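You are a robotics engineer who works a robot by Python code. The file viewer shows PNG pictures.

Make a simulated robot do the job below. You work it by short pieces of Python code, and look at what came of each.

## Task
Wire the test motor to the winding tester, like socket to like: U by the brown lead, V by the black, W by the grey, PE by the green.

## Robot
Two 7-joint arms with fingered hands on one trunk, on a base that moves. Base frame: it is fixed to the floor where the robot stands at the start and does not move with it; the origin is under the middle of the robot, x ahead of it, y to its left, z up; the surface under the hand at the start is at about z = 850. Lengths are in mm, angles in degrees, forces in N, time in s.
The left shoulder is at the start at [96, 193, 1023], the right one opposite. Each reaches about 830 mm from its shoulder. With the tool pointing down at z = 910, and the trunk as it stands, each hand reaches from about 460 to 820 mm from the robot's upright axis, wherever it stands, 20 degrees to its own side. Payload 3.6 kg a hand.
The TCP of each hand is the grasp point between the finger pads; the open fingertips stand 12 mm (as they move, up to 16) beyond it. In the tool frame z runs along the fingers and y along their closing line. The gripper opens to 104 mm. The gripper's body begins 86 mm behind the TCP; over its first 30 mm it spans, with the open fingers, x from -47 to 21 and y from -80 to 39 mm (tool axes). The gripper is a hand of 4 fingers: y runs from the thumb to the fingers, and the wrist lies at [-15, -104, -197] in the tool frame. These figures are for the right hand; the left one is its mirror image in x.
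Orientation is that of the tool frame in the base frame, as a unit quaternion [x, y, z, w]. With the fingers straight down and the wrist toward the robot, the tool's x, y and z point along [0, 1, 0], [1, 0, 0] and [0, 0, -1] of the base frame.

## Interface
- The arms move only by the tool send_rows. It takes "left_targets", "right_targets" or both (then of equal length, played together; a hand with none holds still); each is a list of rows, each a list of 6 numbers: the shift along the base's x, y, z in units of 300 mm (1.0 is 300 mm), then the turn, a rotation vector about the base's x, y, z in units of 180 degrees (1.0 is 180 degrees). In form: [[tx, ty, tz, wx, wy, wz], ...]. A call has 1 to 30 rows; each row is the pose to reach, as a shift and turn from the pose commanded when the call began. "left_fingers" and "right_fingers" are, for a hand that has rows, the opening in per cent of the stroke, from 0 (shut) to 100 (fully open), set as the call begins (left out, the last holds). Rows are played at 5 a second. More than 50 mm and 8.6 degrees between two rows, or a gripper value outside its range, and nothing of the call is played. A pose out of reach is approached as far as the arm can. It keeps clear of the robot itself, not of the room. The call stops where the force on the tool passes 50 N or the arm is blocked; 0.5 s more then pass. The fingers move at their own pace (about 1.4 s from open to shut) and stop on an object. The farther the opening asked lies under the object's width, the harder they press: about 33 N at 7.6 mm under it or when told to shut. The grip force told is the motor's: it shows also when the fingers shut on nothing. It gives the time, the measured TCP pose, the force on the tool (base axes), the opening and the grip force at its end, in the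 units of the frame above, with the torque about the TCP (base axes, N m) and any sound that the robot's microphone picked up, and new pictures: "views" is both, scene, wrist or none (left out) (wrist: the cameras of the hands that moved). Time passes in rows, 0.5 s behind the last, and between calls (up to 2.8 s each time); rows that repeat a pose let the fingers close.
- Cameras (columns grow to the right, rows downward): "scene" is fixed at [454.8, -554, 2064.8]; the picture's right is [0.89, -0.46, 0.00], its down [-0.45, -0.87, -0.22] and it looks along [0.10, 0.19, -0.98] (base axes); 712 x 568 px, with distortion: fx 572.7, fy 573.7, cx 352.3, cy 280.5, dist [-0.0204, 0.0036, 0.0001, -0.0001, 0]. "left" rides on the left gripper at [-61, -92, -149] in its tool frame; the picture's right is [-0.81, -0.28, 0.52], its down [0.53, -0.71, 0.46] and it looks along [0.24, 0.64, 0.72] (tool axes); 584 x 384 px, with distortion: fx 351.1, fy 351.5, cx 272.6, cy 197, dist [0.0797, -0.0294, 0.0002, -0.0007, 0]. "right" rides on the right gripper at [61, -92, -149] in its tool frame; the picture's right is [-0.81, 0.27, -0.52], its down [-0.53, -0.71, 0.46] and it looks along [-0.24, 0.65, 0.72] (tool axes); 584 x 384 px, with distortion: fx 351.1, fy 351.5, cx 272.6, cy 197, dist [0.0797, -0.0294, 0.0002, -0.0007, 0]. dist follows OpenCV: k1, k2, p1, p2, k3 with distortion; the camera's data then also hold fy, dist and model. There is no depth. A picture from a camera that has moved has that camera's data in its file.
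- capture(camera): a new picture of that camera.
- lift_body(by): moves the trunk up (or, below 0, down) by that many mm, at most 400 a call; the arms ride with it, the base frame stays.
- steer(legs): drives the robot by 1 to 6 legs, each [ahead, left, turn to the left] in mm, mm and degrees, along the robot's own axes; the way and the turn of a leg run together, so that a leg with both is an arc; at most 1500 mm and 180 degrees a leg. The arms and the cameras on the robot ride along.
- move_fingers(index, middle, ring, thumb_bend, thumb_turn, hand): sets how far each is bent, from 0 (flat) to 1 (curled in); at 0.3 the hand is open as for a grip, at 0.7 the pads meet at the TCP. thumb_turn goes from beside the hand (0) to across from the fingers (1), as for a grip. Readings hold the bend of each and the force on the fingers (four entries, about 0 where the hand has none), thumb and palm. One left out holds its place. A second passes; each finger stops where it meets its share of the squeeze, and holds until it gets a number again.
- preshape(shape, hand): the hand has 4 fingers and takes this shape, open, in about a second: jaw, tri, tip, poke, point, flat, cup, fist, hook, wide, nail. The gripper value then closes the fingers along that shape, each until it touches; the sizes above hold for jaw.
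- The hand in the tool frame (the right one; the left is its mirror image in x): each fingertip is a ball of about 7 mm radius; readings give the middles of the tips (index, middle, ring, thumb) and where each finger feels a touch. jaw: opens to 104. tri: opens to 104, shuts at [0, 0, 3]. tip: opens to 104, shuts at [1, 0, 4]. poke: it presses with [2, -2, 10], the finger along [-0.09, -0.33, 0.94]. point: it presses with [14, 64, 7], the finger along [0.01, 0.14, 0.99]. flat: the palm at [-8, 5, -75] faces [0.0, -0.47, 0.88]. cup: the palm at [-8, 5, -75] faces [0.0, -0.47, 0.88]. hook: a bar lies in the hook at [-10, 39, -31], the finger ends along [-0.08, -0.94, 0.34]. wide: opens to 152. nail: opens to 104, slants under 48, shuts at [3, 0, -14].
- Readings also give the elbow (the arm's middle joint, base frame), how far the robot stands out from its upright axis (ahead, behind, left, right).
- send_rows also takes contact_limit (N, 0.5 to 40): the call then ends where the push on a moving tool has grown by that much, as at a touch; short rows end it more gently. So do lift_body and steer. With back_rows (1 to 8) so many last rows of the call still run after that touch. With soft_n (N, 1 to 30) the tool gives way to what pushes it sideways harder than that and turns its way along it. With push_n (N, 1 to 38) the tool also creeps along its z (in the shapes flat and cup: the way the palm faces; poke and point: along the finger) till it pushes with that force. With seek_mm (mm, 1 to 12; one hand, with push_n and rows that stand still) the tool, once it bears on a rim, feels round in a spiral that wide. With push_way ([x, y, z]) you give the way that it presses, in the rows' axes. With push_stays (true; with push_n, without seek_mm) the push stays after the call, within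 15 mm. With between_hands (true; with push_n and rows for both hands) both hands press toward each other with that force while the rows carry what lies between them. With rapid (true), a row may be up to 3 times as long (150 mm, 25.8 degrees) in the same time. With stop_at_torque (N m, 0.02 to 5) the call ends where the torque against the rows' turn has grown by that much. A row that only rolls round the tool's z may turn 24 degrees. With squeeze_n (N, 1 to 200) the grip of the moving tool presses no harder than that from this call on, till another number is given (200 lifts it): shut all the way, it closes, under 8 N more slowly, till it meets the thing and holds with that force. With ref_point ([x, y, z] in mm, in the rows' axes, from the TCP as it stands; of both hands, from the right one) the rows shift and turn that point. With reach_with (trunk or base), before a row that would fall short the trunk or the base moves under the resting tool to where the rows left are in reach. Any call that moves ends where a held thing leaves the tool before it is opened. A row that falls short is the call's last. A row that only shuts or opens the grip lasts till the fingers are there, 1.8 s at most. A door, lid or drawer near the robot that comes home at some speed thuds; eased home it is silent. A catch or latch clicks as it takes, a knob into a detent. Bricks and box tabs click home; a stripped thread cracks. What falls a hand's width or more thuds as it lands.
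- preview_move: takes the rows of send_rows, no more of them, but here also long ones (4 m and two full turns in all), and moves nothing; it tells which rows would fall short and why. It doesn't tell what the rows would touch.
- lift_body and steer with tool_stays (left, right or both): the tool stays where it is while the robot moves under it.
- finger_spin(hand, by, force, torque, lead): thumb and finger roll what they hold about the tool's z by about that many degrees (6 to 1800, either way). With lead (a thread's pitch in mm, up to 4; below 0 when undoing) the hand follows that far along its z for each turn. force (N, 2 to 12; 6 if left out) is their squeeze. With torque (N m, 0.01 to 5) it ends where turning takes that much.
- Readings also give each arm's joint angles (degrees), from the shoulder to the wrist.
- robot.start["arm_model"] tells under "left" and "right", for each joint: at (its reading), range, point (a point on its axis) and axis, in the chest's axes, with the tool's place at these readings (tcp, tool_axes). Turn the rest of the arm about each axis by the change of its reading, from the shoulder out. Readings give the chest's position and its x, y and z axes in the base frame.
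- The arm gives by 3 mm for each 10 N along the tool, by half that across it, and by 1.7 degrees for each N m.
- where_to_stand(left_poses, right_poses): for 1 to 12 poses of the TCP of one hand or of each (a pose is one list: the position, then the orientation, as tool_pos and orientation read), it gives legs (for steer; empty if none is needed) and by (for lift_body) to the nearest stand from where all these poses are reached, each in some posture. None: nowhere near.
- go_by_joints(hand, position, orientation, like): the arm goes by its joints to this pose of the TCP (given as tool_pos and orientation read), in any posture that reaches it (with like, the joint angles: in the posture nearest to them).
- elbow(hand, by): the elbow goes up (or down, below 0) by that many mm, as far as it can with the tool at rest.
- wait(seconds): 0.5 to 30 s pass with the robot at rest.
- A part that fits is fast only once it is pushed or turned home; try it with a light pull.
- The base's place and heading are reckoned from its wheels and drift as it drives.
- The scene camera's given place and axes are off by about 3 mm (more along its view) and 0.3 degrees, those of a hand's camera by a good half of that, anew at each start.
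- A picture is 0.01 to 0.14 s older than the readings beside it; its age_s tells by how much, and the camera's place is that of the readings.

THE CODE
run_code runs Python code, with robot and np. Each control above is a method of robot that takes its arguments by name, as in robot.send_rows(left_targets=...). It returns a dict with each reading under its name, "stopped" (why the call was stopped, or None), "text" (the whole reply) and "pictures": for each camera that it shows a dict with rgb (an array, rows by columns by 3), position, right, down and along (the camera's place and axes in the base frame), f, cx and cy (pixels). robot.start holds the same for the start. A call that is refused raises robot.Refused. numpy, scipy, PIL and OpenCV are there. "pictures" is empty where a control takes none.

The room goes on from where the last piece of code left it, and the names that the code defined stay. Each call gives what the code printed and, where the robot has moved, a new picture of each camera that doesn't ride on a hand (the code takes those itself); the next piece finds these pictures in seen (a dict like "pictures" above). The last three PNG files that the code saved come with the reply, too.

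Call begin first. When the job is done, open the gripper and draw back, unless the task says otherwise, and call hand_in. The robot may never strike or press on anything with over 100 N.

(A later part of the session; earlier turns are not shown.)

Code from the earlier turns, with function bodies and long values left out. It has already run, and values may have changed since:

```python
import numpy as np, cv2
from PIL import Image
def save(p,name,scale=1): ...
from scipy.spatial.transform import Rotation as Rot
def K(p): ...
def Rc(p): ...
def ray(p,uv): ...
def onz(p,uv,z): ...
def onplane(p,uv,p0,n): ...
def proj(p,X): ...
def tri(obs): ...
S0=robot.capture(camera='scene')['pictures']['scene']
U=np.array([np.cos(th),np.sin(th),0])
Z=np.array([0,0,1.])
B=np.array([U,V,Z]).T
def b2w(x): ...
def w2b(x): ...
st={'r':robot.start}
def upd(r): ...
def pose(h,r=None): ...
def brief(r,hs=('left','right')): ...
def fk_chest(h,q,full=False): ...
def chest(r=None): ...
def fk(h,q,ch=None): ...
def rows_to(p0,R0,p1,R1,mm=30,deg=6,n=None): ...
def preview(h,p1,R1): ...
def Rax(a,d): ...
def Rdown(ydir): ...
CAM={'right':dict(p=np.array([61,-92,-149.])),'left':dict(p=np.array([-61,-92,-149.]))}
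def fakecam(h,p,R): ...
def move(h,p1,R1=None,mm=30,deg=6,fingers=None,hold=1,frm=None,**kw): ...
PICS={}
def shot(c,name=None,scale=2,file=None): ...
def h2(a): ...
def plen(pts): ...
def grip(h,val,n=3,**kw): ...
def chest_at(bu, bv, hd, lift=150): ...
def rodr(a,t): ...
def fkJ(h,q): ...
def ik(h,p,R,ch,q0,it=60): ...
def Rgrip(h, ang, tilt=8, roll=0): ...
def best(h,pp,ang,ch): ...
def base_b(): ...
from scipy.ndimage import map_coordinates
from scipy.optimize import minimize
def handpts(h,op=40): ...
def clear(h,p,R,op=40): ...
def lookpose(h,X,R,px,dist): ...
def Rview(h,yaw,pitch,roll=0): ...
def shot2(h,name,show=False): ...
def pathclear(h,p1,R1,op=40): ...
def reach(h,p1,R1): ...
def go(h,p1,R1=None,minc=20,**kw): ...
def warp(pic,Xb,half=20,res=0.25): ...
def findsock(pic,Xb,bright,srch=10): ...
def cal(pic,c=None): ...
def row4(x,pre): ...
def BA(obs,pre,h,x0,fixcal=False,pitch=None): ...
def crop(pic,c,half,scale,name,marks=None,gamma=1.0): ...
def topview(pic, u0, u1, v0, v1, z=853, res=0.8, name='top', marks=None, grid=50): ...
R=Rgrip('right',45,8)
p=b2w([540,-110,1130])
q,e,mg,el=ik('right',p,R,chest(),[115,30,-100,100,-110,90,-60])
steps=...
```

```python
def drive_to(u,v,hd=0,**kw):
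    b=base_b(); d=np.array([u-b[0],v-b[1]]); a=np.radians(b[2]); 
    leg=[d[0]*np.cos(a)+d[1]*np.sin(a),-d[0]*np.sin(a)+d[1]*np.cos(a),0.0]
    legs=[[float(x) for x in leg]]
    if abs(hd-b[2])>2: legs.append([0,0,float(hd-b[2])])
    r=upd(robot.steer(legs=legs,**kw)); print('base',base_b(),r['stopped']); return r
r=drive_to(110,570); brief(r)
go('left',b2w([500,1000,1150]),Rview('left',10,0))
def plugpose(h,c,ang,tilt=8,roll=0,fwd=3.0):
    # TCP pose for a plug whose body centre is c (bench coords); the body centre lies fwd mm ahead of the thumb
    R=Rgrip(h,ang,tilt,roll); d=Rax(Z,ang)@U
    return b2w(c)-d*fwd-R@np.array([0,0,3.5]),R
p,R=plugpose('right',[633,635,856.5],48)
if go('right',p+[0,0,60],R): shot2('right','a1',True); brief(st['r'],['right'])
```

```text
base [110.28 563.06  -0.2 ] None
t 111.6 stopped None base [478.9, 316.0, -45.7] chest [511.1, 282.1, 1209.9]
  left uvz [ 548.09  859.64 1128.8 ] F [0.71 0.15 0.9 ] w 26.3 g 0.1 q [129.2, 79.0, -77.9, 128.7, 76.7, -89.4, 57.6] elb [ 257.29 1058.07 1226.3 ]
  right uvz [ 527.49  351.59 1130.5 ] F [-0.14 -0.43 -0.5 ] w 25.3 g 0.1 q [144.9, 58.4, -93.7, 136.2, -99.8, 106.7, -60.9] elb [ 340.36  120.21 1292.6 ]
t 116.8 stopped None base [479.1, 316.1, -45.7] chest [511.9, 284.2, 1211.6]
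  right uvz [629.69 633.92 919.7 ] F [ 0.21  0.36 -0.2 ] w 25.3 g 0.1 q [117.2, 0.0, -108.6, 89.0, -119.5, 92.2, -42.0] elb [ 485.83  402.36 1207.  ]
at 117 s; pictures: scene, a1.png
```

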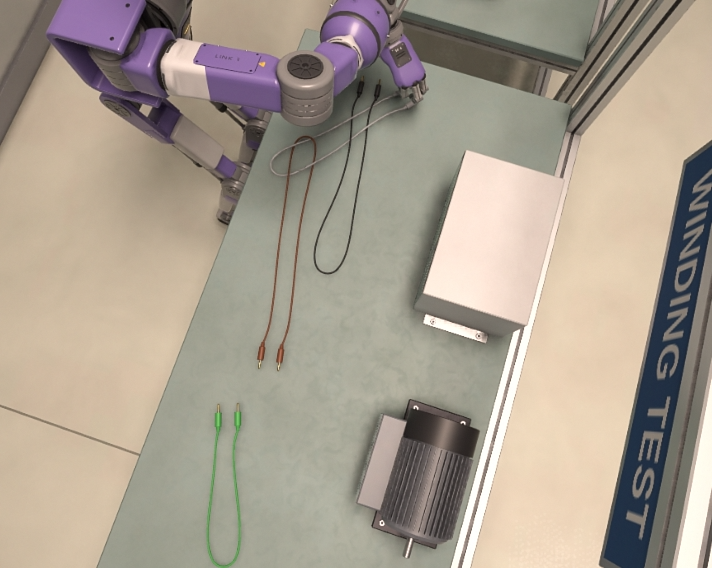

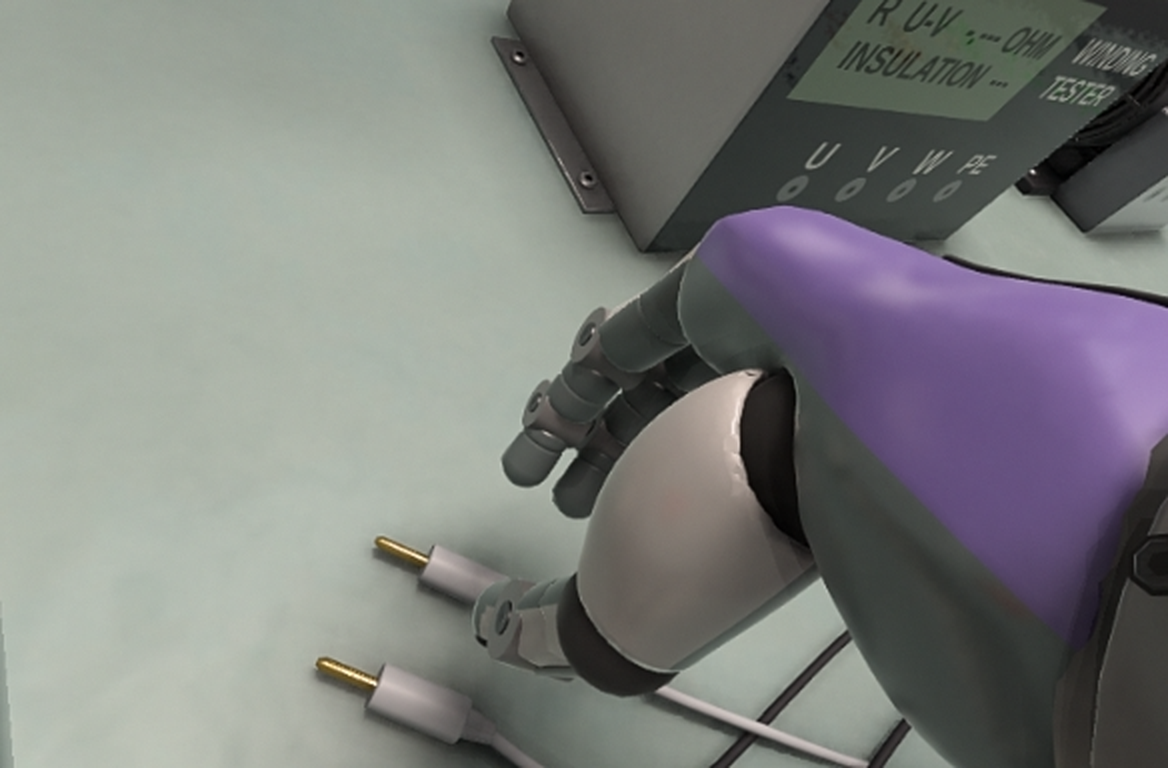

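```python
from scipy.ndimage import gaussian_filter
PIN,BODY,RB,RP=19.3,28.,6.5,2.0
def dirv(ang,pit=0): return Rax(Z,ang)@(np.cos(np.radians(pit))*U+np.sin(np.radians(pit))*Z)
def contour(pic,F,d,blen=BODY):
    # returns image points and outward normals of the plug's outline; F front-face centre (base frame)
    o=np.array(pic['position']); w=F-o; wp=w-d*(w@d); D=np.linalg.norm(wp); wp/=D; n=np.cross(d,wp)
    P=[];N=[];W=[]
    for r,ss,wt in ((RP,np.linspace(4,PIN-3,7),1.),(RB,-np.linspace(1.5,blen-1.5,max(2,int(blen/2.5))),1.)):
        for sg in (1,-1):
            m=sg*n*np.sqrt(1-(r/D)**2)-wp*r/D
            for s in ss: P.append(F+d*s+m*r);N.append(m);W.append(wt)
    e=np.cross(n,w/np.linalg.norm(w)); e*=np.sign(e@d)
    for a in (-40,0,40):
        m=e*np.cos(np.radians(a))+n*np.sin(np.radians(a)); P.append(F+d*(PIN-RP)+m*RP);N.append(m);W.append(1.5)
    sg=1 if w@d<0 else -1
    for a in (-65,-50,-35,35,50,65):
        m=sg*wp*np.cos(np.radians(a))+n*np.sin(np.radians(a)); P.append(F+m*RB);N.append(e);W.append(1.)
    if blen>=BODY:
        for a in (-65,-50,50,65):
            m=-sg*wp*np.cos(np.radians(a))+n*np.sin(np.radians(a)); P.append(F-d*BODY+m*RB);N.append(-e);W.append(.7)
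    P=np.array(P);N=np.array(N); a=proj(pic,P); b=proj(pic,P+N*0.3)-a
    return a,b/np.linalg.norm(b,axis=1)[:,None],np.array(W)
def feat(pic,sig):
    key='_f%g'%sig
    if key not in pic:
        lab=cv2.cvtColor(np.asarray(pic['rgb']).astype(np.float32)/255,cv2.COLOR_RGB2Lab)*[0.6,1.6,1.6]
        pic[key]=[gaussian_filter(lab[...,i],sig) for i in range(3)]
    return pic[key]
def escore(pic0,F,d,sig,blen=BODY):
    f=feat(pic0,sig); pic=cal(pic0) if 'hand' in pic0 else pic0
    a,n,W=contour(pic,F,d,blen); s=max(0.7,sig); p1=a+n*s;p2=a-n*s; pp=np.r_[p1,p2]
    v=np.array([map_coordinates(c,[pp[:,1],pp[:,0]],order=1,mode='nearest') for c in f]); g=np.linalg.norm(v[:,:len(a)]-v[:,len(a):],axis=0)
    return (np.sqrt(g+1)*W).sum()/W.sum()
ZP=857.
def fitplug(names,c,ang,z=None,freez=False,srch=8,asr=10,show='fit',blen=BODY):
    # c: body centre (u,v); returns u,v,z,ang
    z=ZP if z is None else z
    def sc(x,sig):
        d=dirv(x[2]); F=b2w([x[0],x[1],x[3] if len(x)>3 else z])+d*BODY/2
        return sum(escore(PICS[n],F,d,sig,blen) for n in names)/len(names)
    g=np.arange(-srch,srch+.1,2.)
    cand=sorted([(-sc([c[0]+a,c[1]+b,ang+t],1.6),c[0]+a,c[1]+b,ang+t) for a in g for b in g for t in np.arange(-asr,asr+.1,5)])
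    bestx=None
    for cd in cand[:3]:
        x=np.array(cd[1:]+((z,) if freez else ()))
        for sig,stp in ((1.2,1.0),(0.5,0.4)):
            s=minimize(lambda x:-sc(x,sig),x,method='Nelder-Mead',options=dict(initial_simplex=np.vstack([x,x+np.diag([stp,stp,2*stp,stp][:len(x)])]),xatol=.02,fatol=1e-4)); x=s.x
        if bestx is None or s.fun<bestx[0]: bestx=(s.fun,x)
    x=bestx[1]; out=np.array([x[0],x[1],x[3] if freez else z,x[2]]); print('plug',out,'score',round(-bestx[0],2))
    if show:
        d=dirv(out[3]); showplug(names,b2w(out[:3])+d*BODY/2,d,show,blen)
    return out
def showplug(names,F,d,name,blen=BODY):
    ims=[]
    for n in names:
        pic=cal(PICS[n]); a,_,_=contour(pic,F,d,blen); ims.append(crop(pic,proj(pic,F-d*4)[0],(58,45),4.5,None,a,0.8)[0])
    Image.fromarray(np.hstack(ims)).save(name+'.png')
d=dirv(48)
go('right',p-d*45+[0,0,40],R); shot2('right','a2')
R2=Rax(d,25)@R; go('right',p-d*35+[0,0,45]+np.cross(Z,d)*15,R2); shot2('right','a3')
g2=fitplug(['a2'],(633,635),48); fitplug(['a3'],g2,g2[3],srch=4,asr=0); g2=fitplug(['a2','a3'],g2,g2[3],freez=True,srch=2,asr=0)
```

```text
plug [636.59 628.56 857.    49.  ] score 3.28
plug [637.57 627.26 857.    50.76] score 3.14
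plug [638.05 627.44 853.57  49.62] score 3.25
at 120 s; pictures: scene, fit.png
```

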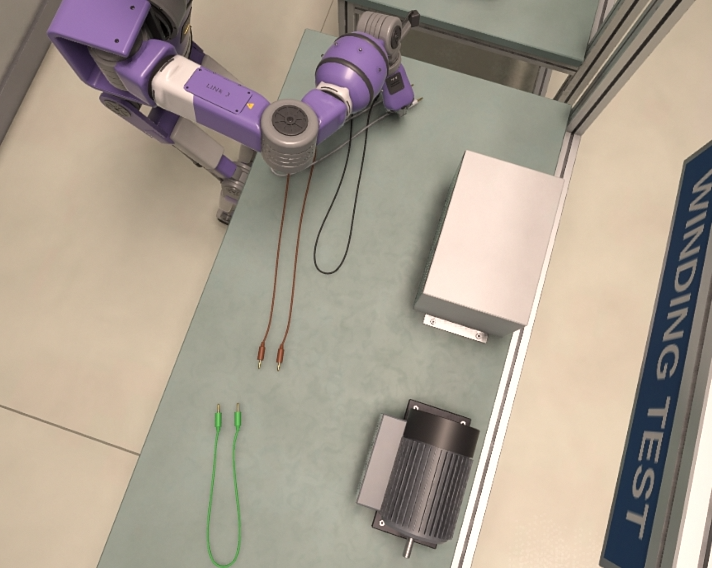

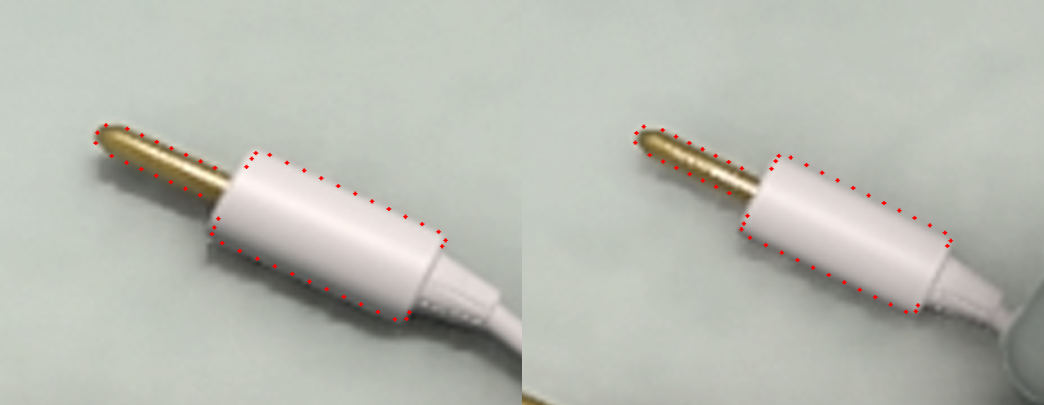

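```python
ZP=856.5
g2=fitplug(['a2','a3'],g2,g2[3],srch=2,asr=0,show=None)
TILT,ROLL=7,-5
def tips(h,r=None):
    r=r or st['r']; p,R=pose(h,r); return np.array([w2b(p+R@np.array(t)) for t in r[h+'_fingertips']])
p,R=plugpose('right',g2[:3],g2[3],TILT,ROLL,2.5)
go('right',p+[0,0,35],R,fingers=24)
move('right',p+[0,0,12],R,hold=2); shot2('right','a4')
fitplug(['a4'],g2,g2[3],srch=2,asr=0,blen=8)
r=move('right',p+[0,0,-4],R,mm=2,contact_limit=3); brief(r,['right']); print(w2b(p)); print(tips('right'),r['right_finger forces'])
shot2('right','a5',True);
```

```text
plug [637.45 627.82 856.5   50.37] score 3.03
plug [637.52 626.08 856.5   48.88] score 3.73
!! move right stopped stopped in row 6 (right hand): the force on the tool changed by as much as was asked; the commanded pose now lies on the row's line, as far along as the tool got err [-0.07  0.01  8.74] 0.5
t 124.7 stopped stopped in row 6 (right hand): the force on the tool changed by as much as was asked; the commanded pose now lies on the row's line, as far along as the tool got base [479.1, 316.1, -45.7] chest [512.7, 283.7, 1210.5]
  right uvz [635.27 625.77 864.7 ] F [-0.29  0.85  0.2 ] w 24.5 g 0.0 q [108.6, -1.5, -111.1, 84.8, -130.5, 92.6, -43.3] elb [ 481.55  406.28 1155.  ]
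[635.35 625.76 859.96]
[[656.48 620.84 862.89]
 [644.13 607.08 861.5 ]
 [605.63 608.14 915.51]
 [619.89 639.15 861.11]] [0.0, 0.0, 0.1, 0.0, 0.1, 0.1]
at 125 s; pictures: scene, fit.png, a5.png
```

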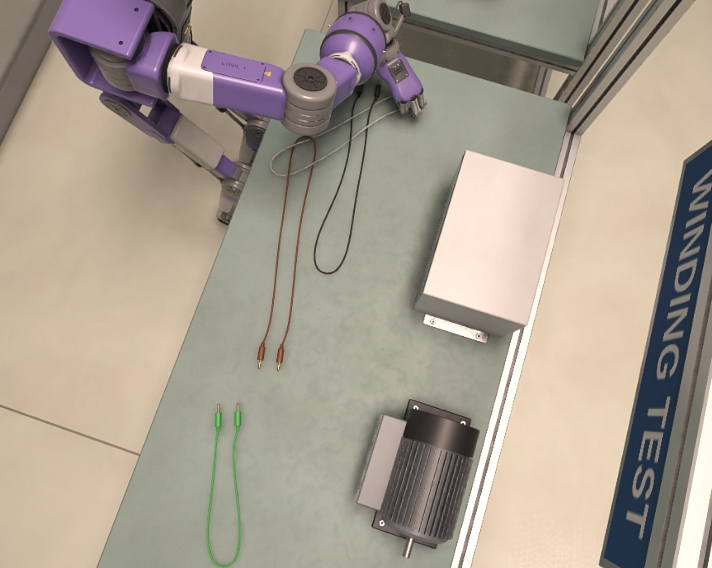

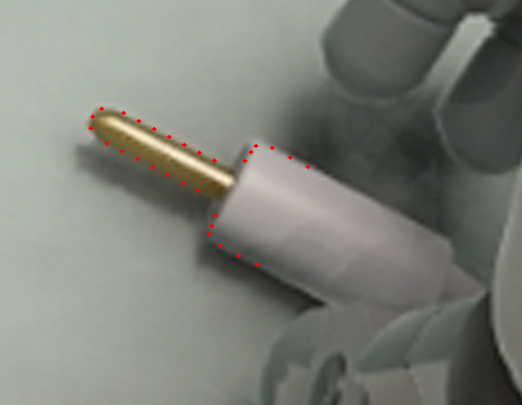

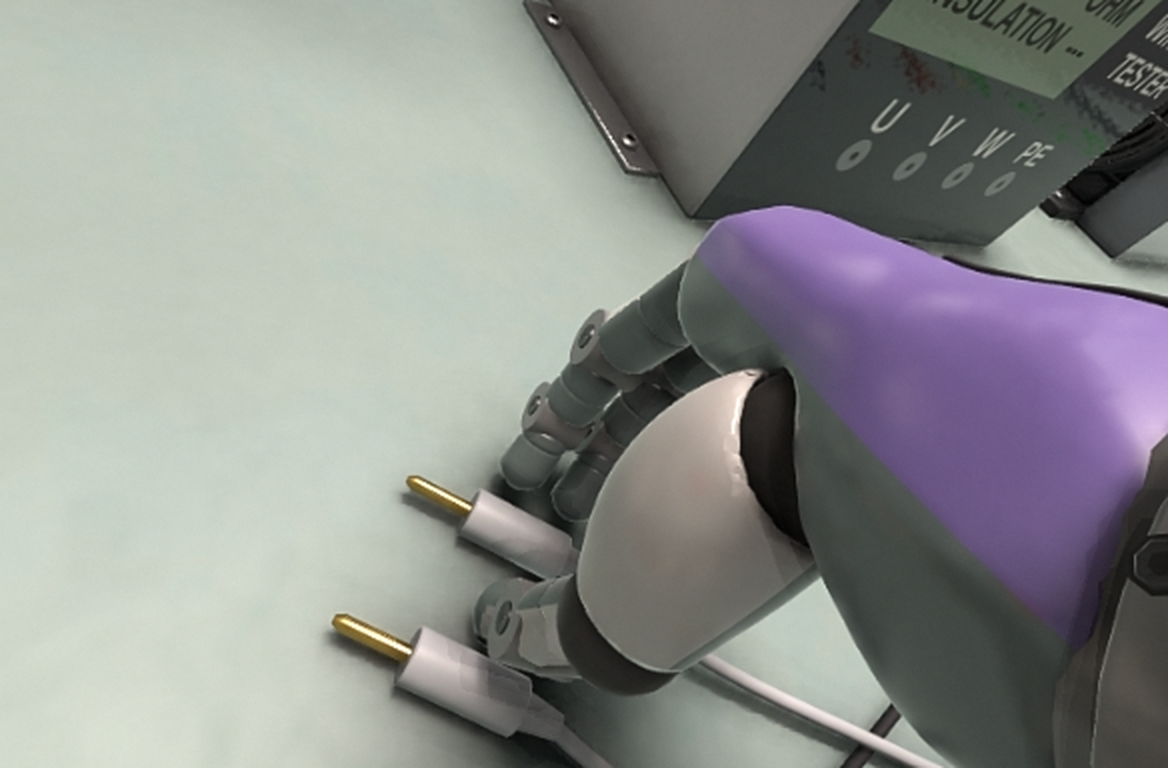

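```python
def nudge(h,d,n=1,hold=3,rv=(0,0,0),**kw):
    d=b2w(d); rv=b2w(np.radians(rv))/np.pi
    rows=[[float(x) for x in np.r_[d*k/n/300,rv*k/n]] for k in range(1,n+1)]; rows+=[rows[-1]]*hold
    return upd(robot.send_rows(**{h+'_targets':rows},**kw))
def line(h,r=None):
    r=r or st['r']; print('p',w2b(pose(h,r)[0]),'F',w2b(r[h+'_ft_force']),'w',r[h+'_width'],'g',r[h+'_gripper_force'],'ff',r[h+'_finger forces'],'' if not r['stopped'] else r['stopped'][:70])
for i in range(6):
    r=nudge('right',[0,0,-0.8]); line('right'); print('   tipz',tips('right')[:,2])
    if r['right_ft_force'][2]>3: break
print(r['text'])
```

```text
p [635.13 625.91 864.5 ] F [-0.35 -0.5   3.  ] w 25.0 g 0.1 ff [0.0, 0.0, 0.0, 0.0, 2.3, 0.0] 
   tipz [862.69 861.3  915.3  860.91]
p [634.99 625.91 864.5 ] F [ 0.29 -0.42  2.9 ] w 25.0 g 0.1 ff [0.0, 0.0, 0.0, 0.0, 2.8, 0.1] 
   tipz [862.69 861.3  915.3  859.98]
p [634.85 626.05 864.3 ] F [0.  0.  4.5] w 25.2 g 0.1 ff [0.0, 0.0, 0.1, 0.0, 4.6, 0.0] 
   tipz [862.49 861.1  915.1  859.78]
clock: 127.9
left_tool_pos: [1064.4, 343.3, 1149.0]
left_orientation: [0.889, 0.459, -0.002, 0.0]
left_ft_force: [-0.5, -1.2, -0.1]
left_mean force: [0.01, -0.33, 0.12]
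left_ft_torque: [0.0, 0.0, 0.01]
left_width: 26.3
left_gripper_force: 0.0
left_shape: tri
left_bend: [0.6, 0.6, 0.95, 0.6, 1.0]
left_finger forces: [0.0, 0.0, 0.0, 0.1, 0.0, 0.0]
left_fingertips: [[-8.6, 20.1, 3.2], [9.1, 20.2, 4.3], [25.2, -7.0, -55.1], [0.1, -21.3, 3.0]]
left_joint angles: [133.7, 98.5, -77.0, 118.5, 84.4, -86.7, 28.9]
left_elbow: [874.8, 640.0, 1198.9]
right_tool_pos: [891.5, -14.0, 864.3]
right_orientation: [0.997, 0.04, 0.062, 0.037]
right_ft_force: [0.0, 0.0, 4.5]
right_mean force: [-0.05, 0.24, 4.32]
right_ft_torque: [0.13, 0.0, 0.0]
right_width: 25.2
right_gripper_force: 0.1
right_shape: tri
right_bend: [0.61, 0.6, 0.95, 0.6, 1.0]
right_finger forces: [0.0, 0.0, 0.1, 0.0, 4.6, 0.0]
right_fingertips: [[9.4, 19.2, 4.5], [-9.1, 18.5, 3.6], [-26.1, -7.3, -55.1], [0.3, -20.2, 3.0]]
right_touch: [-, -, -, [-6.1, -22.1, 11.1]]
right_joint angles: [108.5, -1.5, -111.0, 84.7, -130.5, 92.5, -43.3]
right_elbow: [627.7, -56.5, 1154.3]
right joints allow a turn about the tool's z of: [80.0, -130.0]
trunk travel left (down, up): [-433.0, 103.0]
robot x, y, heading: [479.1, 316.1, -45.7]
stands out: [566.0, 260.0, 567.0, 260.0]
chest position: [512.4, 283.9, 1210.5]
chest axes: [[0.6346, -0.6455, -0.425], [0.7131, 0.701, 0.0], [0.2979, -0.3031, 0.9052]]
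at 128 s; pictures: scene
```

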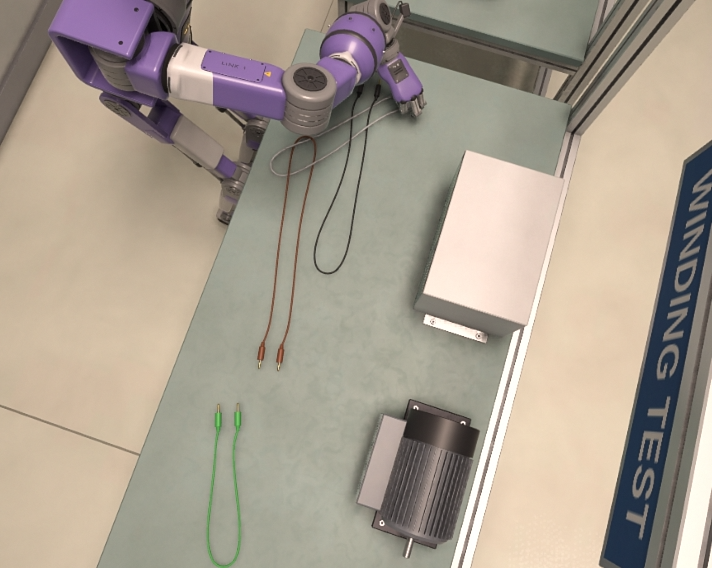

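```python
ZP=857.; ROLL=1
nudge('right',[0,0,5],hold=1)
p,R=plugpose('right',[637.5,626.5,ZP],49.3,TILT,ROLL,2.5)
p[2]=866; move('right',p,R,hold=2); line('right')
def settle(h,f=2.0,step=0.8,nmax=14):
    for i in range(nmax):
        r=nudge(h,[0,0,-step],hold=2)
        if r[h+'_mean force'][2]>f: break
    return r
r=settle('right'); line('right'); print(tips('right')[:,2],r.get('right_touch'))
shot2('right','a6'); fitplug(['a6'],g2,g2[3],srch=2,asr=0,blen=12)
r=grip('right',0,8,squeeze_n=20); line('right'); print(r['right_fingertips'],r.get('right_touch'))
shot2('right','a7',True);
```

```text
p [633.65 625.26 867.  ] F [0.42 0.85 0.5 ] w 24.9 g 0.0 ff [0.0, 0.0, 0.0, 0.1, 0.0, 0.1] 
p [635.35 624.99 863.8 ] F [ 1.34 -0.06  2.5 ] w 25.3 g 0.0 ff [0.1, 2.7, 0.0, 0.1, 0.0, 0.1] 
[860.27 859.73 915.32 860.91] [None, [-12.2, 16.6, 11.3], None, None]
plug [636.24 625.87 857.    49.25] score 3.79
p [635.28 625.06 864.1 ] F [-0.42 -0.29  3.1 ] w 7.3 g 19.6 ff [8.1, 9.3, 0.1, 0.1, 15.5, 0.0] 
[[7.6, 8.9, 4.2], [-9.0, 10.1, 3.5], [-26.1, -3.9, -65.9], [-0.3, -10.1, 1.2]] [[7.7, 5.2, 5.5], [-6.3, 7.0, 4.3], None, [1.0, -5.2, 3.7]]
at 138 s; pictures: scene, fit.png, a7.png
```

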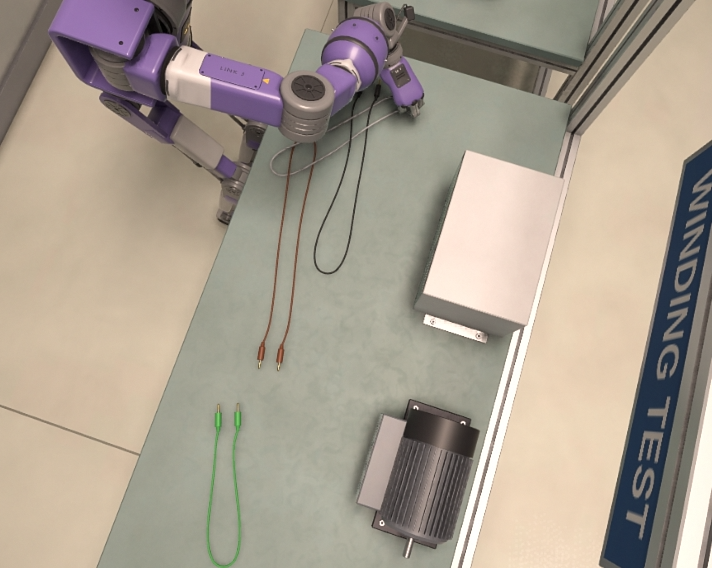

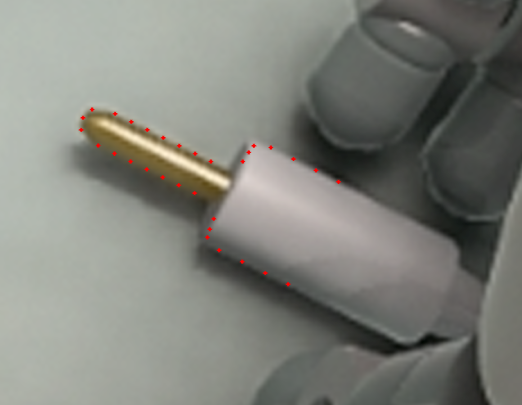

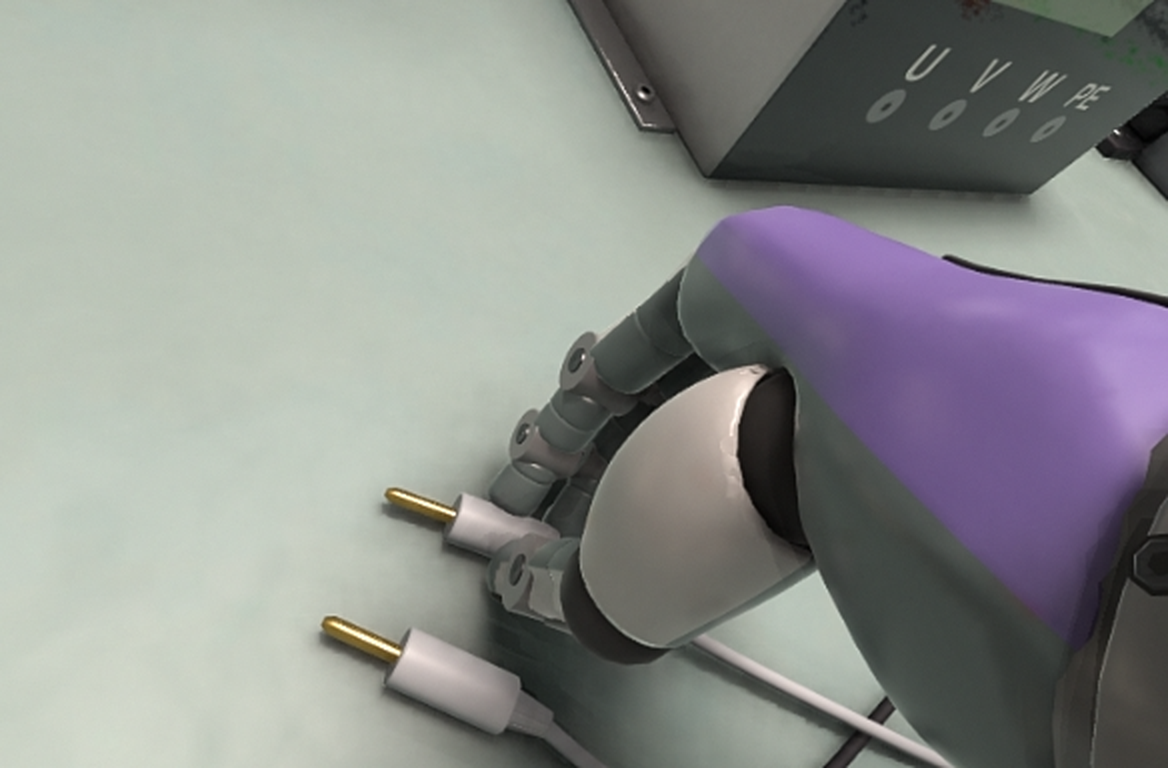

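```python
def toolcam(pic0):
    # the same picture with the camera placed in the tool frame (no reading noise)
    h=pic0['hand']; q=dict(pic0); q['position']=CAM[h]['p'].copy(); C=CAMR[h]; q['right'],q['down'],q['along']=C.T; return q
CAMR={}
for h in ('left','right'):
    Rs=[p_['tcp'][1].T@Rc(p_) for n,p_ in PICS.items() if p_.get('hand')==h]; ps=[p_['tcp'][1].T@(p_['position']-p_['tcp'][0]) for n,p_ in PICS.items() if p_.get('hand')==h]
    CAMR[h]=Rot.from_matrix(Rs).mean().as_matrix(); print(h,np.mean(ps,0),np.std(ps,0)); CAM[h]['p']=np.mean(ps,0)
def inhand(name,x0=None,ysd=0.4,show='ih',blen=7,yaw_sd=2.5):
    pic=toolcam(PICS[name]); h=pic['hand']; s=1 if h=='right' else -1; PICS['_t']=pic
    def unpack(x):
        d=np.array([s*np.cos(np.radians(x[4]))*np.cos(np.radians(x[3])),np.sin(np.radians(x[3]))*np.cos(np.radians(x[4])),np.sin(np.radians(x[4]))])
        return np.array([0,x[1],x[2]])+d*x[0],d
    def cost(x,sig):
        F,d=unpack(x); return -escore(pic,F,d,sig,blen)+0.02*((x[1]-0.3)/ysd)**2+0.02*(x[3]/yaw_sd)**2
    cand=sorted([(cost([f,0.3,z,0,pt],1.2),f,0.3,z,0,pt) for f in np.arange(10,23,1.5) for z in np.arange(-1,11,1.5) for pt in (-12,-6,0,6,12,18)])
    bb=None
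    for cd in cand[:4]:
        x=np.array(cd[1:])
        for sig,stp in ((1.0,1.0),(0.5,0.4)):
            o=minimize(cost,x,args=(sig,),method='Nelder-Mead',options=dict(initial_simplex=np.vstack([x,x+np.diag([stp,.3*stp,stp,2*stp,3*stp])]),xatol=.02,fatol=1e-4)); x=o.x
        if bb is None or o.fun<bb[0]: bb=(o.fun,x)
    F,d=unpack(bb[1]); print(name,'front,y,z,yaw,pitch',bb[1],'tip',F+d*PIN,'score',round(-bb[0],2))
    if show: showplug(['_t'],F,d,show,blen)
    return F,d
inhand('a7',show='ih0')
r=nudge('right',[0,0,35],n=6); line('right'); print(r['right_fingertips'],r.get('right_touch'))
shot2('right','a8'); inhand('a8',show='ih1')
robot.wait(seconds=6); shot2('right','a9'); inhand('a9',show='ih2'); line('right')
```

```text
left [ -61.42  -91.57 -148.29] [0.71 0.64 0.8 ]
right [  61.    -92.97 -149.05] [1.33 1.07 0.89]
a7 front,y,z,yaw,pitch [17.83  0.34  8.71 -2.42 16.21] tip [35.62 -1.17 19.07] score 4.01
p [634.02 623.64 874.3 ] F [ 0.22 -0.49  0.4 ] w 0.1 g 13.4 ff [0.1, 0.1, 0.0, 0.0, 0.0, 0.0] stopped in row 4 (right hand): the held thing left the tool; the comma
[[8.7, 4.3, 4.5], [-7.8, 4.9, 3.9], [-25.1, -7.1, -54.9], [-0.5, -5.5, 3.2]] None
a8 front,y,z,yaw,pitch [19.68  0.36  9.67  2.69 27.95] tip [34.4   1.98 27.94] score 2.42
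a9 front,y,z,yaw,pitch [20.25  0.29  8.02  2.71 30.33] tip [34.1   1.91 28.  ] score 2.47
p [634.02 623.78 874.3 ] F [-0.71  0.42 -0.4 ] w 0.1 g 19.9 ff [0.0, 0.1, 0.0, 0.0, 0.0, 0.0]
at 146 s; pictures: scene, ih0.png, ih1.png, ih2.png
```

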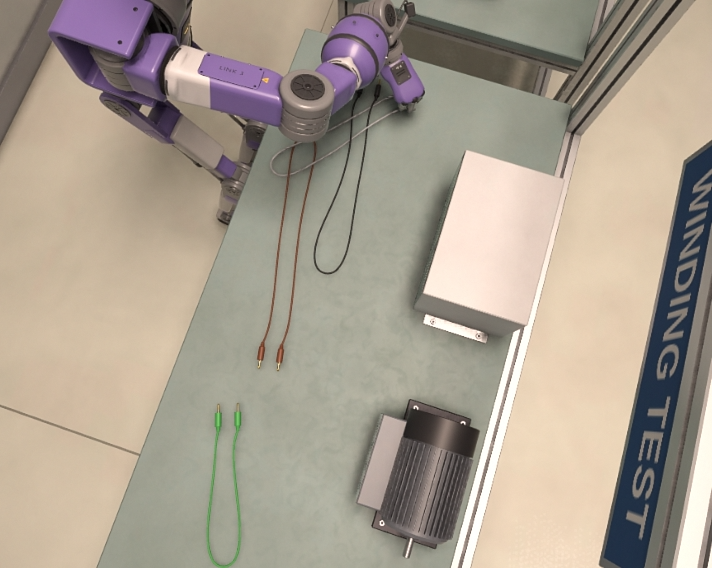

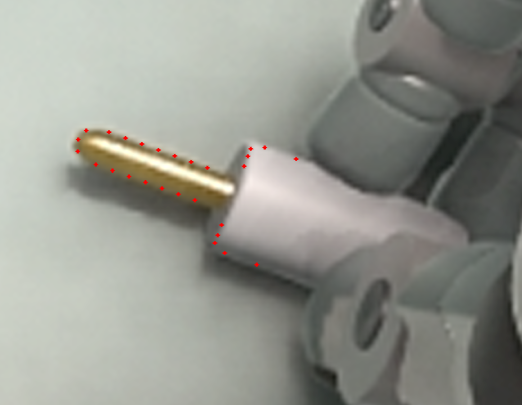

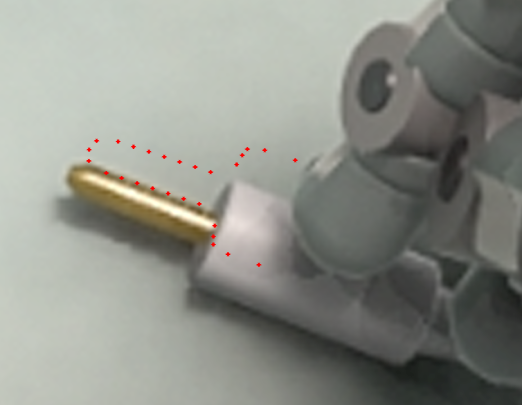

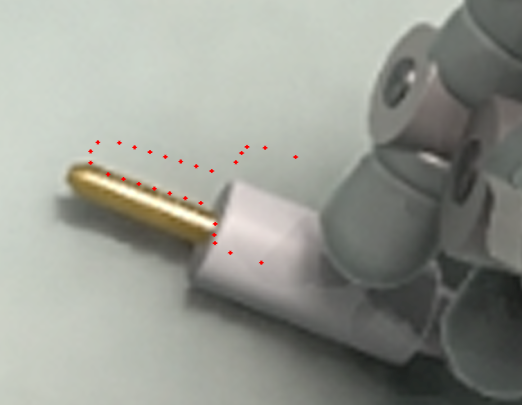

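```python
nudge('right',[0,0,8],hold=0); r=grip('right',24,5)
shot2('right','b0'); g2=fitplug(['b0'],g2,g2[3],srch=4,asr=5,blen=10,show=None)
p,R=plugpose('right',g2[:3],g2[3],0,0,1.0); p[2]=868
move('right',p,R,hold=2)
r=settle('right',2.5); line('right'); print(tips('right')[:,2],r.get('right_touch'))
shot2('right','b1'); inhand('b1',show='ih0',ysd=2)
r=grip('right',0,8,squeeze_n=10); line('right'); print(r['right_fingertips'],r.get('right_touch'))
shot2('right','b2'); inhand('b2',show='ih1')
r=nudge('right',[0,0,12],n=4); line('right'); print(r['right_fingertips'],r.get('right_touch'))
shot2('right','b3'); inhand('b3',show='ih2')
```

```text
plug [636.71 628.94 857.    54.02] score 3.75
p [636.73 628.54 869.2 ] F [ 2.12 -0.12  4.1 ] w 10.9 g 0.1 ff [0.0, 0.0, 0.1, 0.0, 0.0, 0.1] 
[870.22 876.57 925.53 875.54] None
b1 front,y,z,yaw,pitch [13.23 -1.11 12.66  2.97  6.23] tip [32.29  0.56 16.19] score 3.58
p [638.23 627.21 872.9 ] F [-0.13 -1.56  8.7 ] w 0.0 g 9.9 ff [0.1, 0.0, 0.1, 0.0, 0.0, 0.1] 
[[8.5, 1.1, 2.1], [-9.9, -4.9, -2.5], [-25.4, -5.3, -65.8], [0.9, 9.3, -1.7]] None
b2 front,y,z,yaw,pitch [12.73  0.24 19.59  3.26  8.06] tip [31.66  2.04 24.07] score 3.59
p [636.16 629.24 879.2 ] F [-0.7  -0.43 -0.1 ] w 0.0 g 10.9 ff [0.0, 0.1, 0.0, 0.1, 0.0, 0.1] 
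[[8.5, 1.1, 2.1], [-9.9, -4.9, -2.5], [-24.5, -3.9, -65.7], [1.8, 9.5, -2.0]] None
b3 front,y,z,yaw,pitch [13.07  0.22 24.85  3.2   7.77] tip [32.02  2.01 29.23] score 3.58
at 163 s; pictures: scene, ih0.png, ih1.png, ih2.png
```

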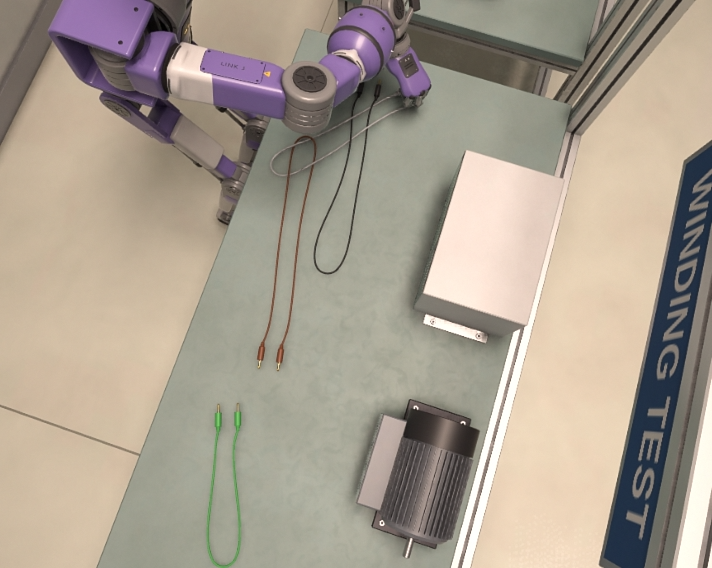

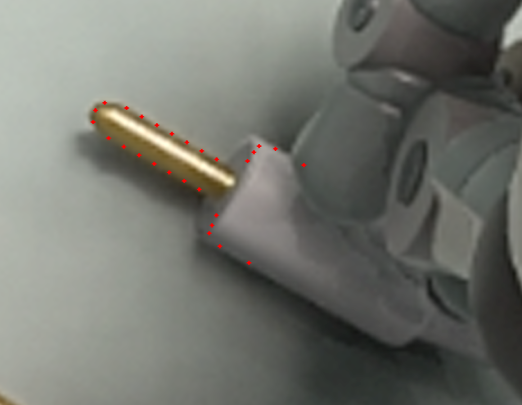

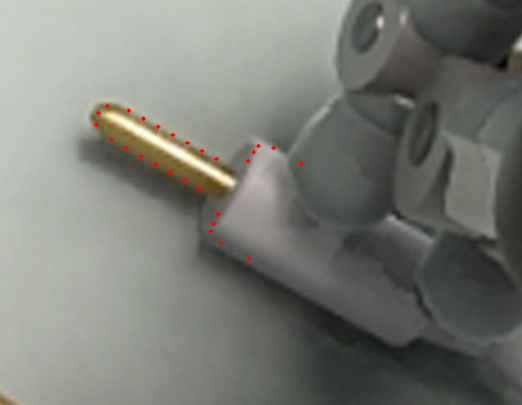

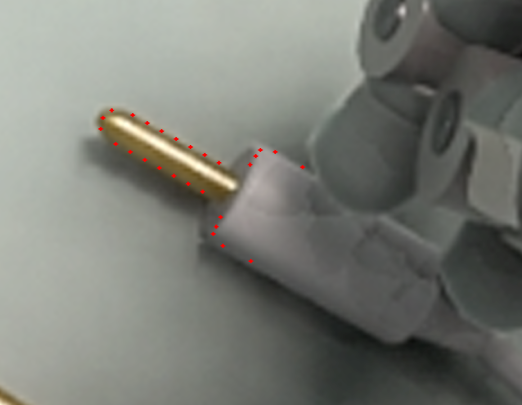

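```python
nudge('right',[0,0,60],n=4,hold=0)
r=grip('right',70,8,squeeze_n=200); line('right'); print(r['right_fingertips'],r['right_bend'])
shot2('right','b4',True);
```

```text
p [636.1  628.18 939.7 ] F [-0.36  0.21  0.4 ] w 71.6 g 0.1 ff [0.0, 0.0, 0.0, 0.0, 0.0, 0.0] 
[[8.7, 44.1, 3.9], [-8.8, 42.5, 4.5], [-24.8, -6.7, -55.5], [-0.7, -44.1, 2.7]] [0.42, 0.42, 0.95, 0.43, 0.99]
at 167 s; pictures: scene, b4.png
```

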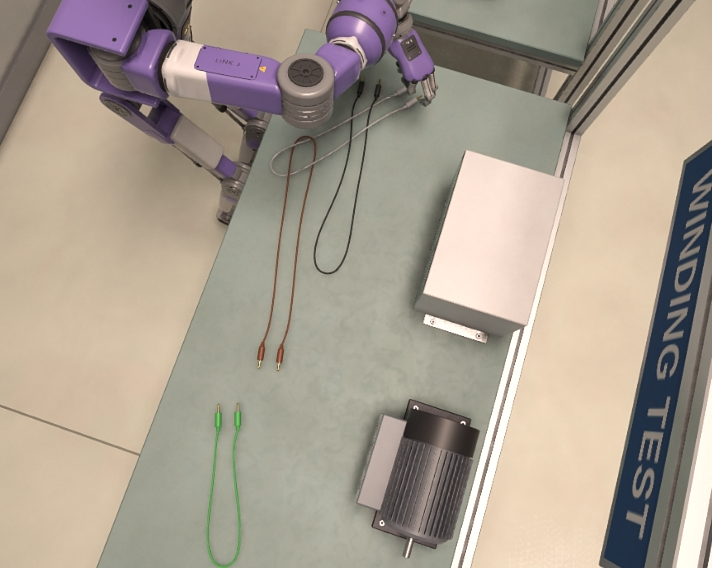

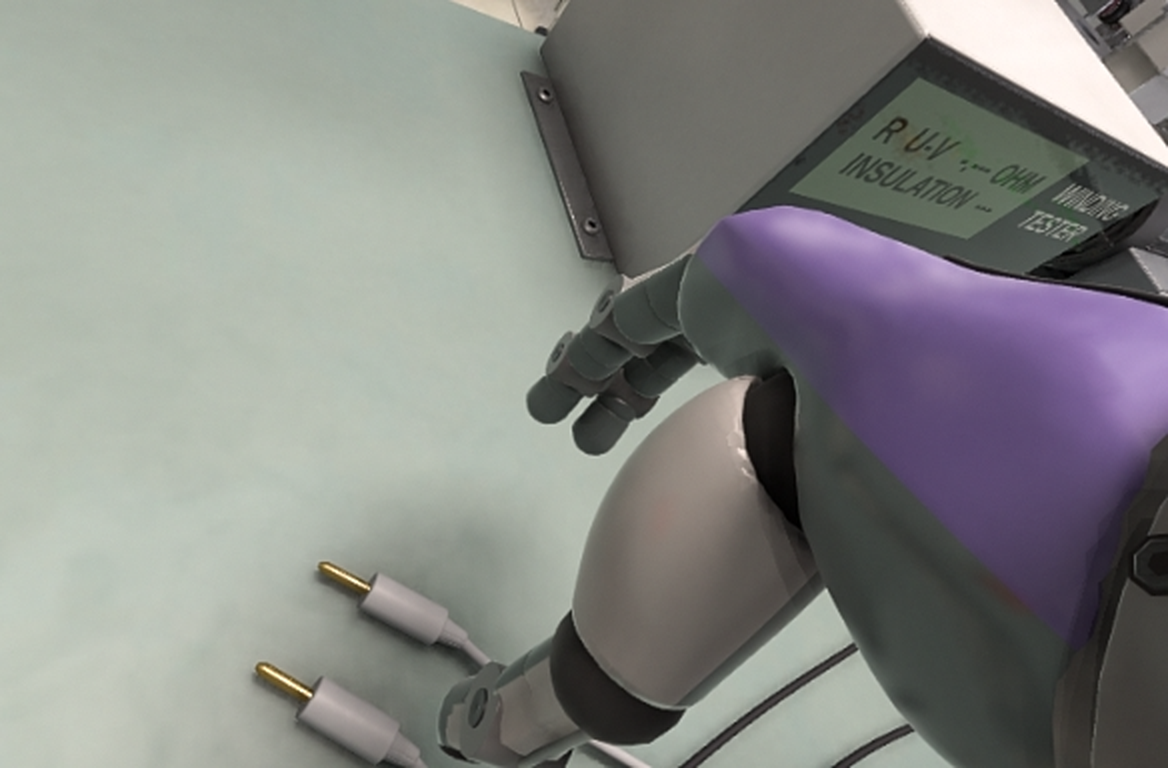

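```python
r=grip('right',24,8); line('right')
g2=fitplug(['b4'],g2,g2[3],srch=4,asr=5,show=None)
p,R=plugpose('right',g2[:3],g2[3],0,0,1.0); p[2]=875
move('right',p,R,hold=2); shot2('right','b0'); g2=fitplug(['b0'],g2,g2[3],srch=2,asr=0,blen=12,show=None)
p,R=plugpose('right',g2[:3],g2[3],0,0,1.0); p[2]=866
move('right',p,R,hold=2)
r=settle('right',2.5); line('right'); print(tips('right')[:,2],r.get('right_touch'))
shot2('right','b1'); inhand('b1',show='ih0',ysd=2)
r=grip('right',6,8,squeeze_n=10); line('right'); print(r['right_fingertips'],r.get('right_touch'))
shot2('right','b2'); inhand('b2',show='ih1')
r=nudge('right',[0,0,12],n=4); line('right'); print(r['right_fingertips'],r.get('right_touch'))
shot2('right','b3'); inhand('b3',show='ih2')
```

```text
p [636.1  628.18 939.7 ] F [ 0.64 -0.35 -0.2 ] w 24.7 g 0.0 ff [0.0, 0.0, 0.0, 0.0, 0.1, 0.0] 
plug [636.25 629.7  857.    53.99] score 3.14
plug [634.95 629.03 857.    53.35] score 3.56
p [635.04 627.68 861.7 ] F [-1.06 -0.08  4.8 ] w 26.2 g 0.2 ff [0.1, 0.1, 0.0, 0.0, 4.7, 0.0] 
[858.15 857.3  917.17 858.98] [None, None, None, [4.4, -23.7, 11.7]]
b1 front,y,z,yaw,pitch [15.33 -0.9   3.39  2.43  4.91] tip [34.47  0.56  6.35] score 3.7
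p [635.25 627.89 862.  ] F [0.63 0.22 6.3 ] w 6.8 g 3.9 ff [3.2, 2.1, 0.1, 0.1, 8.4, 0.0] 
[[9.0, 9.4, 4.3], [-9.1, 10.2, 3.6], [-25.1, -5.5, -64.0], [-1.1, -14.4, 3.2]] [[9.5, 5.0, 5.8], [-8.7, 5.9, 4.8], None, [1.5, -12.8, 7.2]]
b2 front,y,z,yaw,pitch [13.62  0.17 10.33  2.72  9.07] tip [32.47  1.71 15.51] score 3.67
p [634.69 627.32 872.4 ] F [-0.64  0.21  0.  ] w 7.5 g 7.1 ff [2.4, 1.8, 0.0, 0.0, 4.2, 0.0] 
[[8.5, 8.0, 4.2], [-8.5, 10.0, 4.1], [-24.9, -5.5, -59.8], [-1.1, -14.4, 3.2]] [[9.1, 3.9, 5.1], [-9.4, 5.3, 5.0], None, [-0.7, -8.1, 4.8]]
b3 front,y,z,yaw,pitch [13.78  0.12 11.21  2.65  9.35] tip [32.6   1.63 16.58] score 3.79
at 183 s; pictures: scene, ih0.png, ih1.png, ih2.png
```

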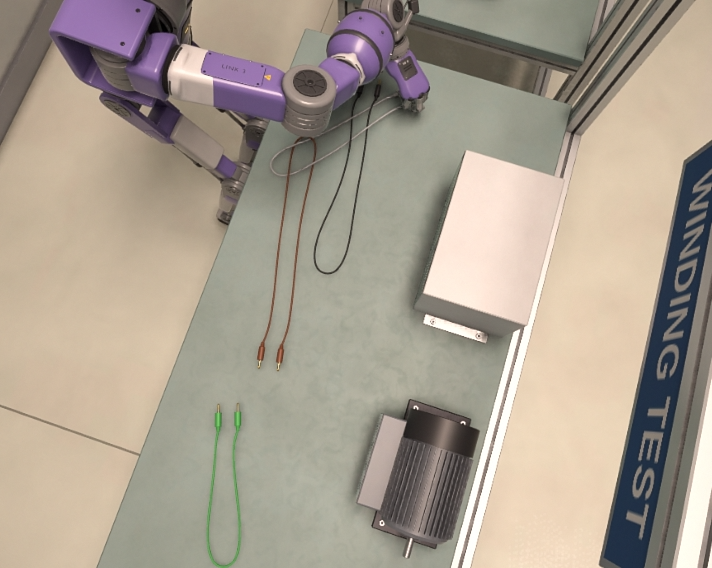

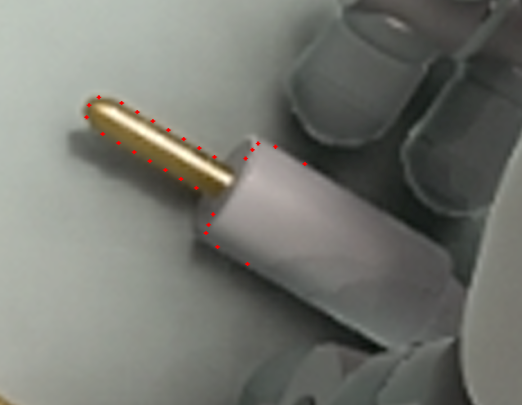

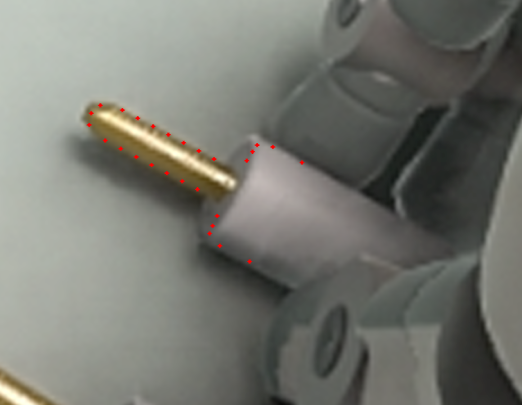

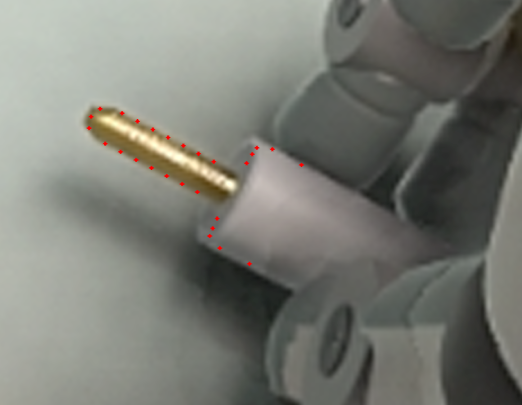

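```python
def pinline(name):
    # image-space measure of the held plug: tip pixel and axis angle
    F,d=inhand(name,show=None,ysd=3,yaw_sd=10); pic=cal(toolcam(PICS[name])); a=proj(pic,[F,F+d*PIN]); print('    px front',a[0],'tip',a[1],'ang',round(np.degrees(np.arctan2(*(a[0]-a[1])[::-1])),1))
pinline('b1');pinline('b2');pinline('b3')
robot.wait(seconds=5); shot2('right','c0'); pinline('c0'); line('right'); print(st['r']['right_fingertips'],st['r'].get('right_touch'))
r=grip('right',3,8,squeeze_n=14); shot2('right','c1'); pinline('c1'); line('right'); print(st['r']['right_fingertips'],st['r'].get('right_touch'))
robot.wait(seconds=5); shot2('right','c2'); pinline('c2'); line('right'); print(st['r']['right_fingertips'],st['r'].get('right_touch'))
inhand('c2')
```

```text
b1 front,y,z,yaw,pitch [15.22 -0.77  3.94  4.92  8.41] tip [34.02  2.16  8.99] score 3.73
    px front [237.46 253.64] tip [205.33 234.81] ang 30.4
b2 front,y,z,yaw,pitch [14.28 -1.24  7.97  5.4  13.31] tip [32.54  1.84 15.7 ] score 3.76
    px front [234.7  258.72] tip [202.63 241.54] ang 28.2
b3 front,y,z,yaw,pitch [14.77 -2.48  6.86  5.33 13.31] tip [33.01  0.6  14.7 ] score 3.91
    px front [234.   259.56] tip [201.62 242.27] ang 28.1
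c0 front,y,z,yaw,pitch [14.89 -2.86  7.32  5.23 13.25] tip [33.14  0.17 15.16] score 3.86
    px front [233.14 260.37] tip [200.74 243.11] ang 28.0
p [634.62 627.39 872.2 ] F [-0.56 -0.29  0.  ] w 7.7 g 5.2 ff [1.5, 0.9, 0.0, 0.0, 2.1, 0.0] 
[[8.5, 8.0, 4.2], [-8.0, 10.4, 3.3], [-24.9, -6.5, -58.2], [-1.1, -14.4, 3.2]] [[7.6, 4.6, 6.5], [-9.0, 3.9, 4.3], None, [-0.9, -8.4, 6.3]]
c1 front,y,z,yaw,pitch [15.04 -1.09 14.13  3.42  9.78] tip [33.78  0.93 19.96] score 3.66
    px front [228.62 261.61] tip [196.94 244.66] ang 28.2
p [634.62 627.39 872.3 ] F [-0.42 -0.15  0.1 ] w 3.5 g 0.0 ff [0.0, 0.1, 0.0, 0.0, 0.1, 0.1] 
[[8.7, 7.3, 2.9], [-8.4, 8.8, 3.7], [-24.0, -6.6, -54.9], [0.2, -9.8, 3.4]] None
c2 front,y,z,yaw,pitch [14.79 -0.17 16.08  5.28 12.57] tip [33.13  2.89 23.5 ] score 3.67
    px front [228.1  261.48] tip [197.09 244.71] ang 28.4
p [634.69 627.32 872.3 ] F [-0.99  0.27 -0.5 ] w 3.5 g 0.0 ff [0.0, 0.0, 0.0, 0.1, 0.0, 0.1] 
[[8.7, 7.3, 2.9], [-8.4, 8.8, 3.7], [-24.0, -6.6, -54.9], [0.2, -9.8, 3.4]] None
c2 front,y,z,yaw,pitch [14.43  0.3  16.47  2.36  8.72] tip [33.31  1.68 21.58] score 3.63
at 197 s; pictures: scene, ih.png
```

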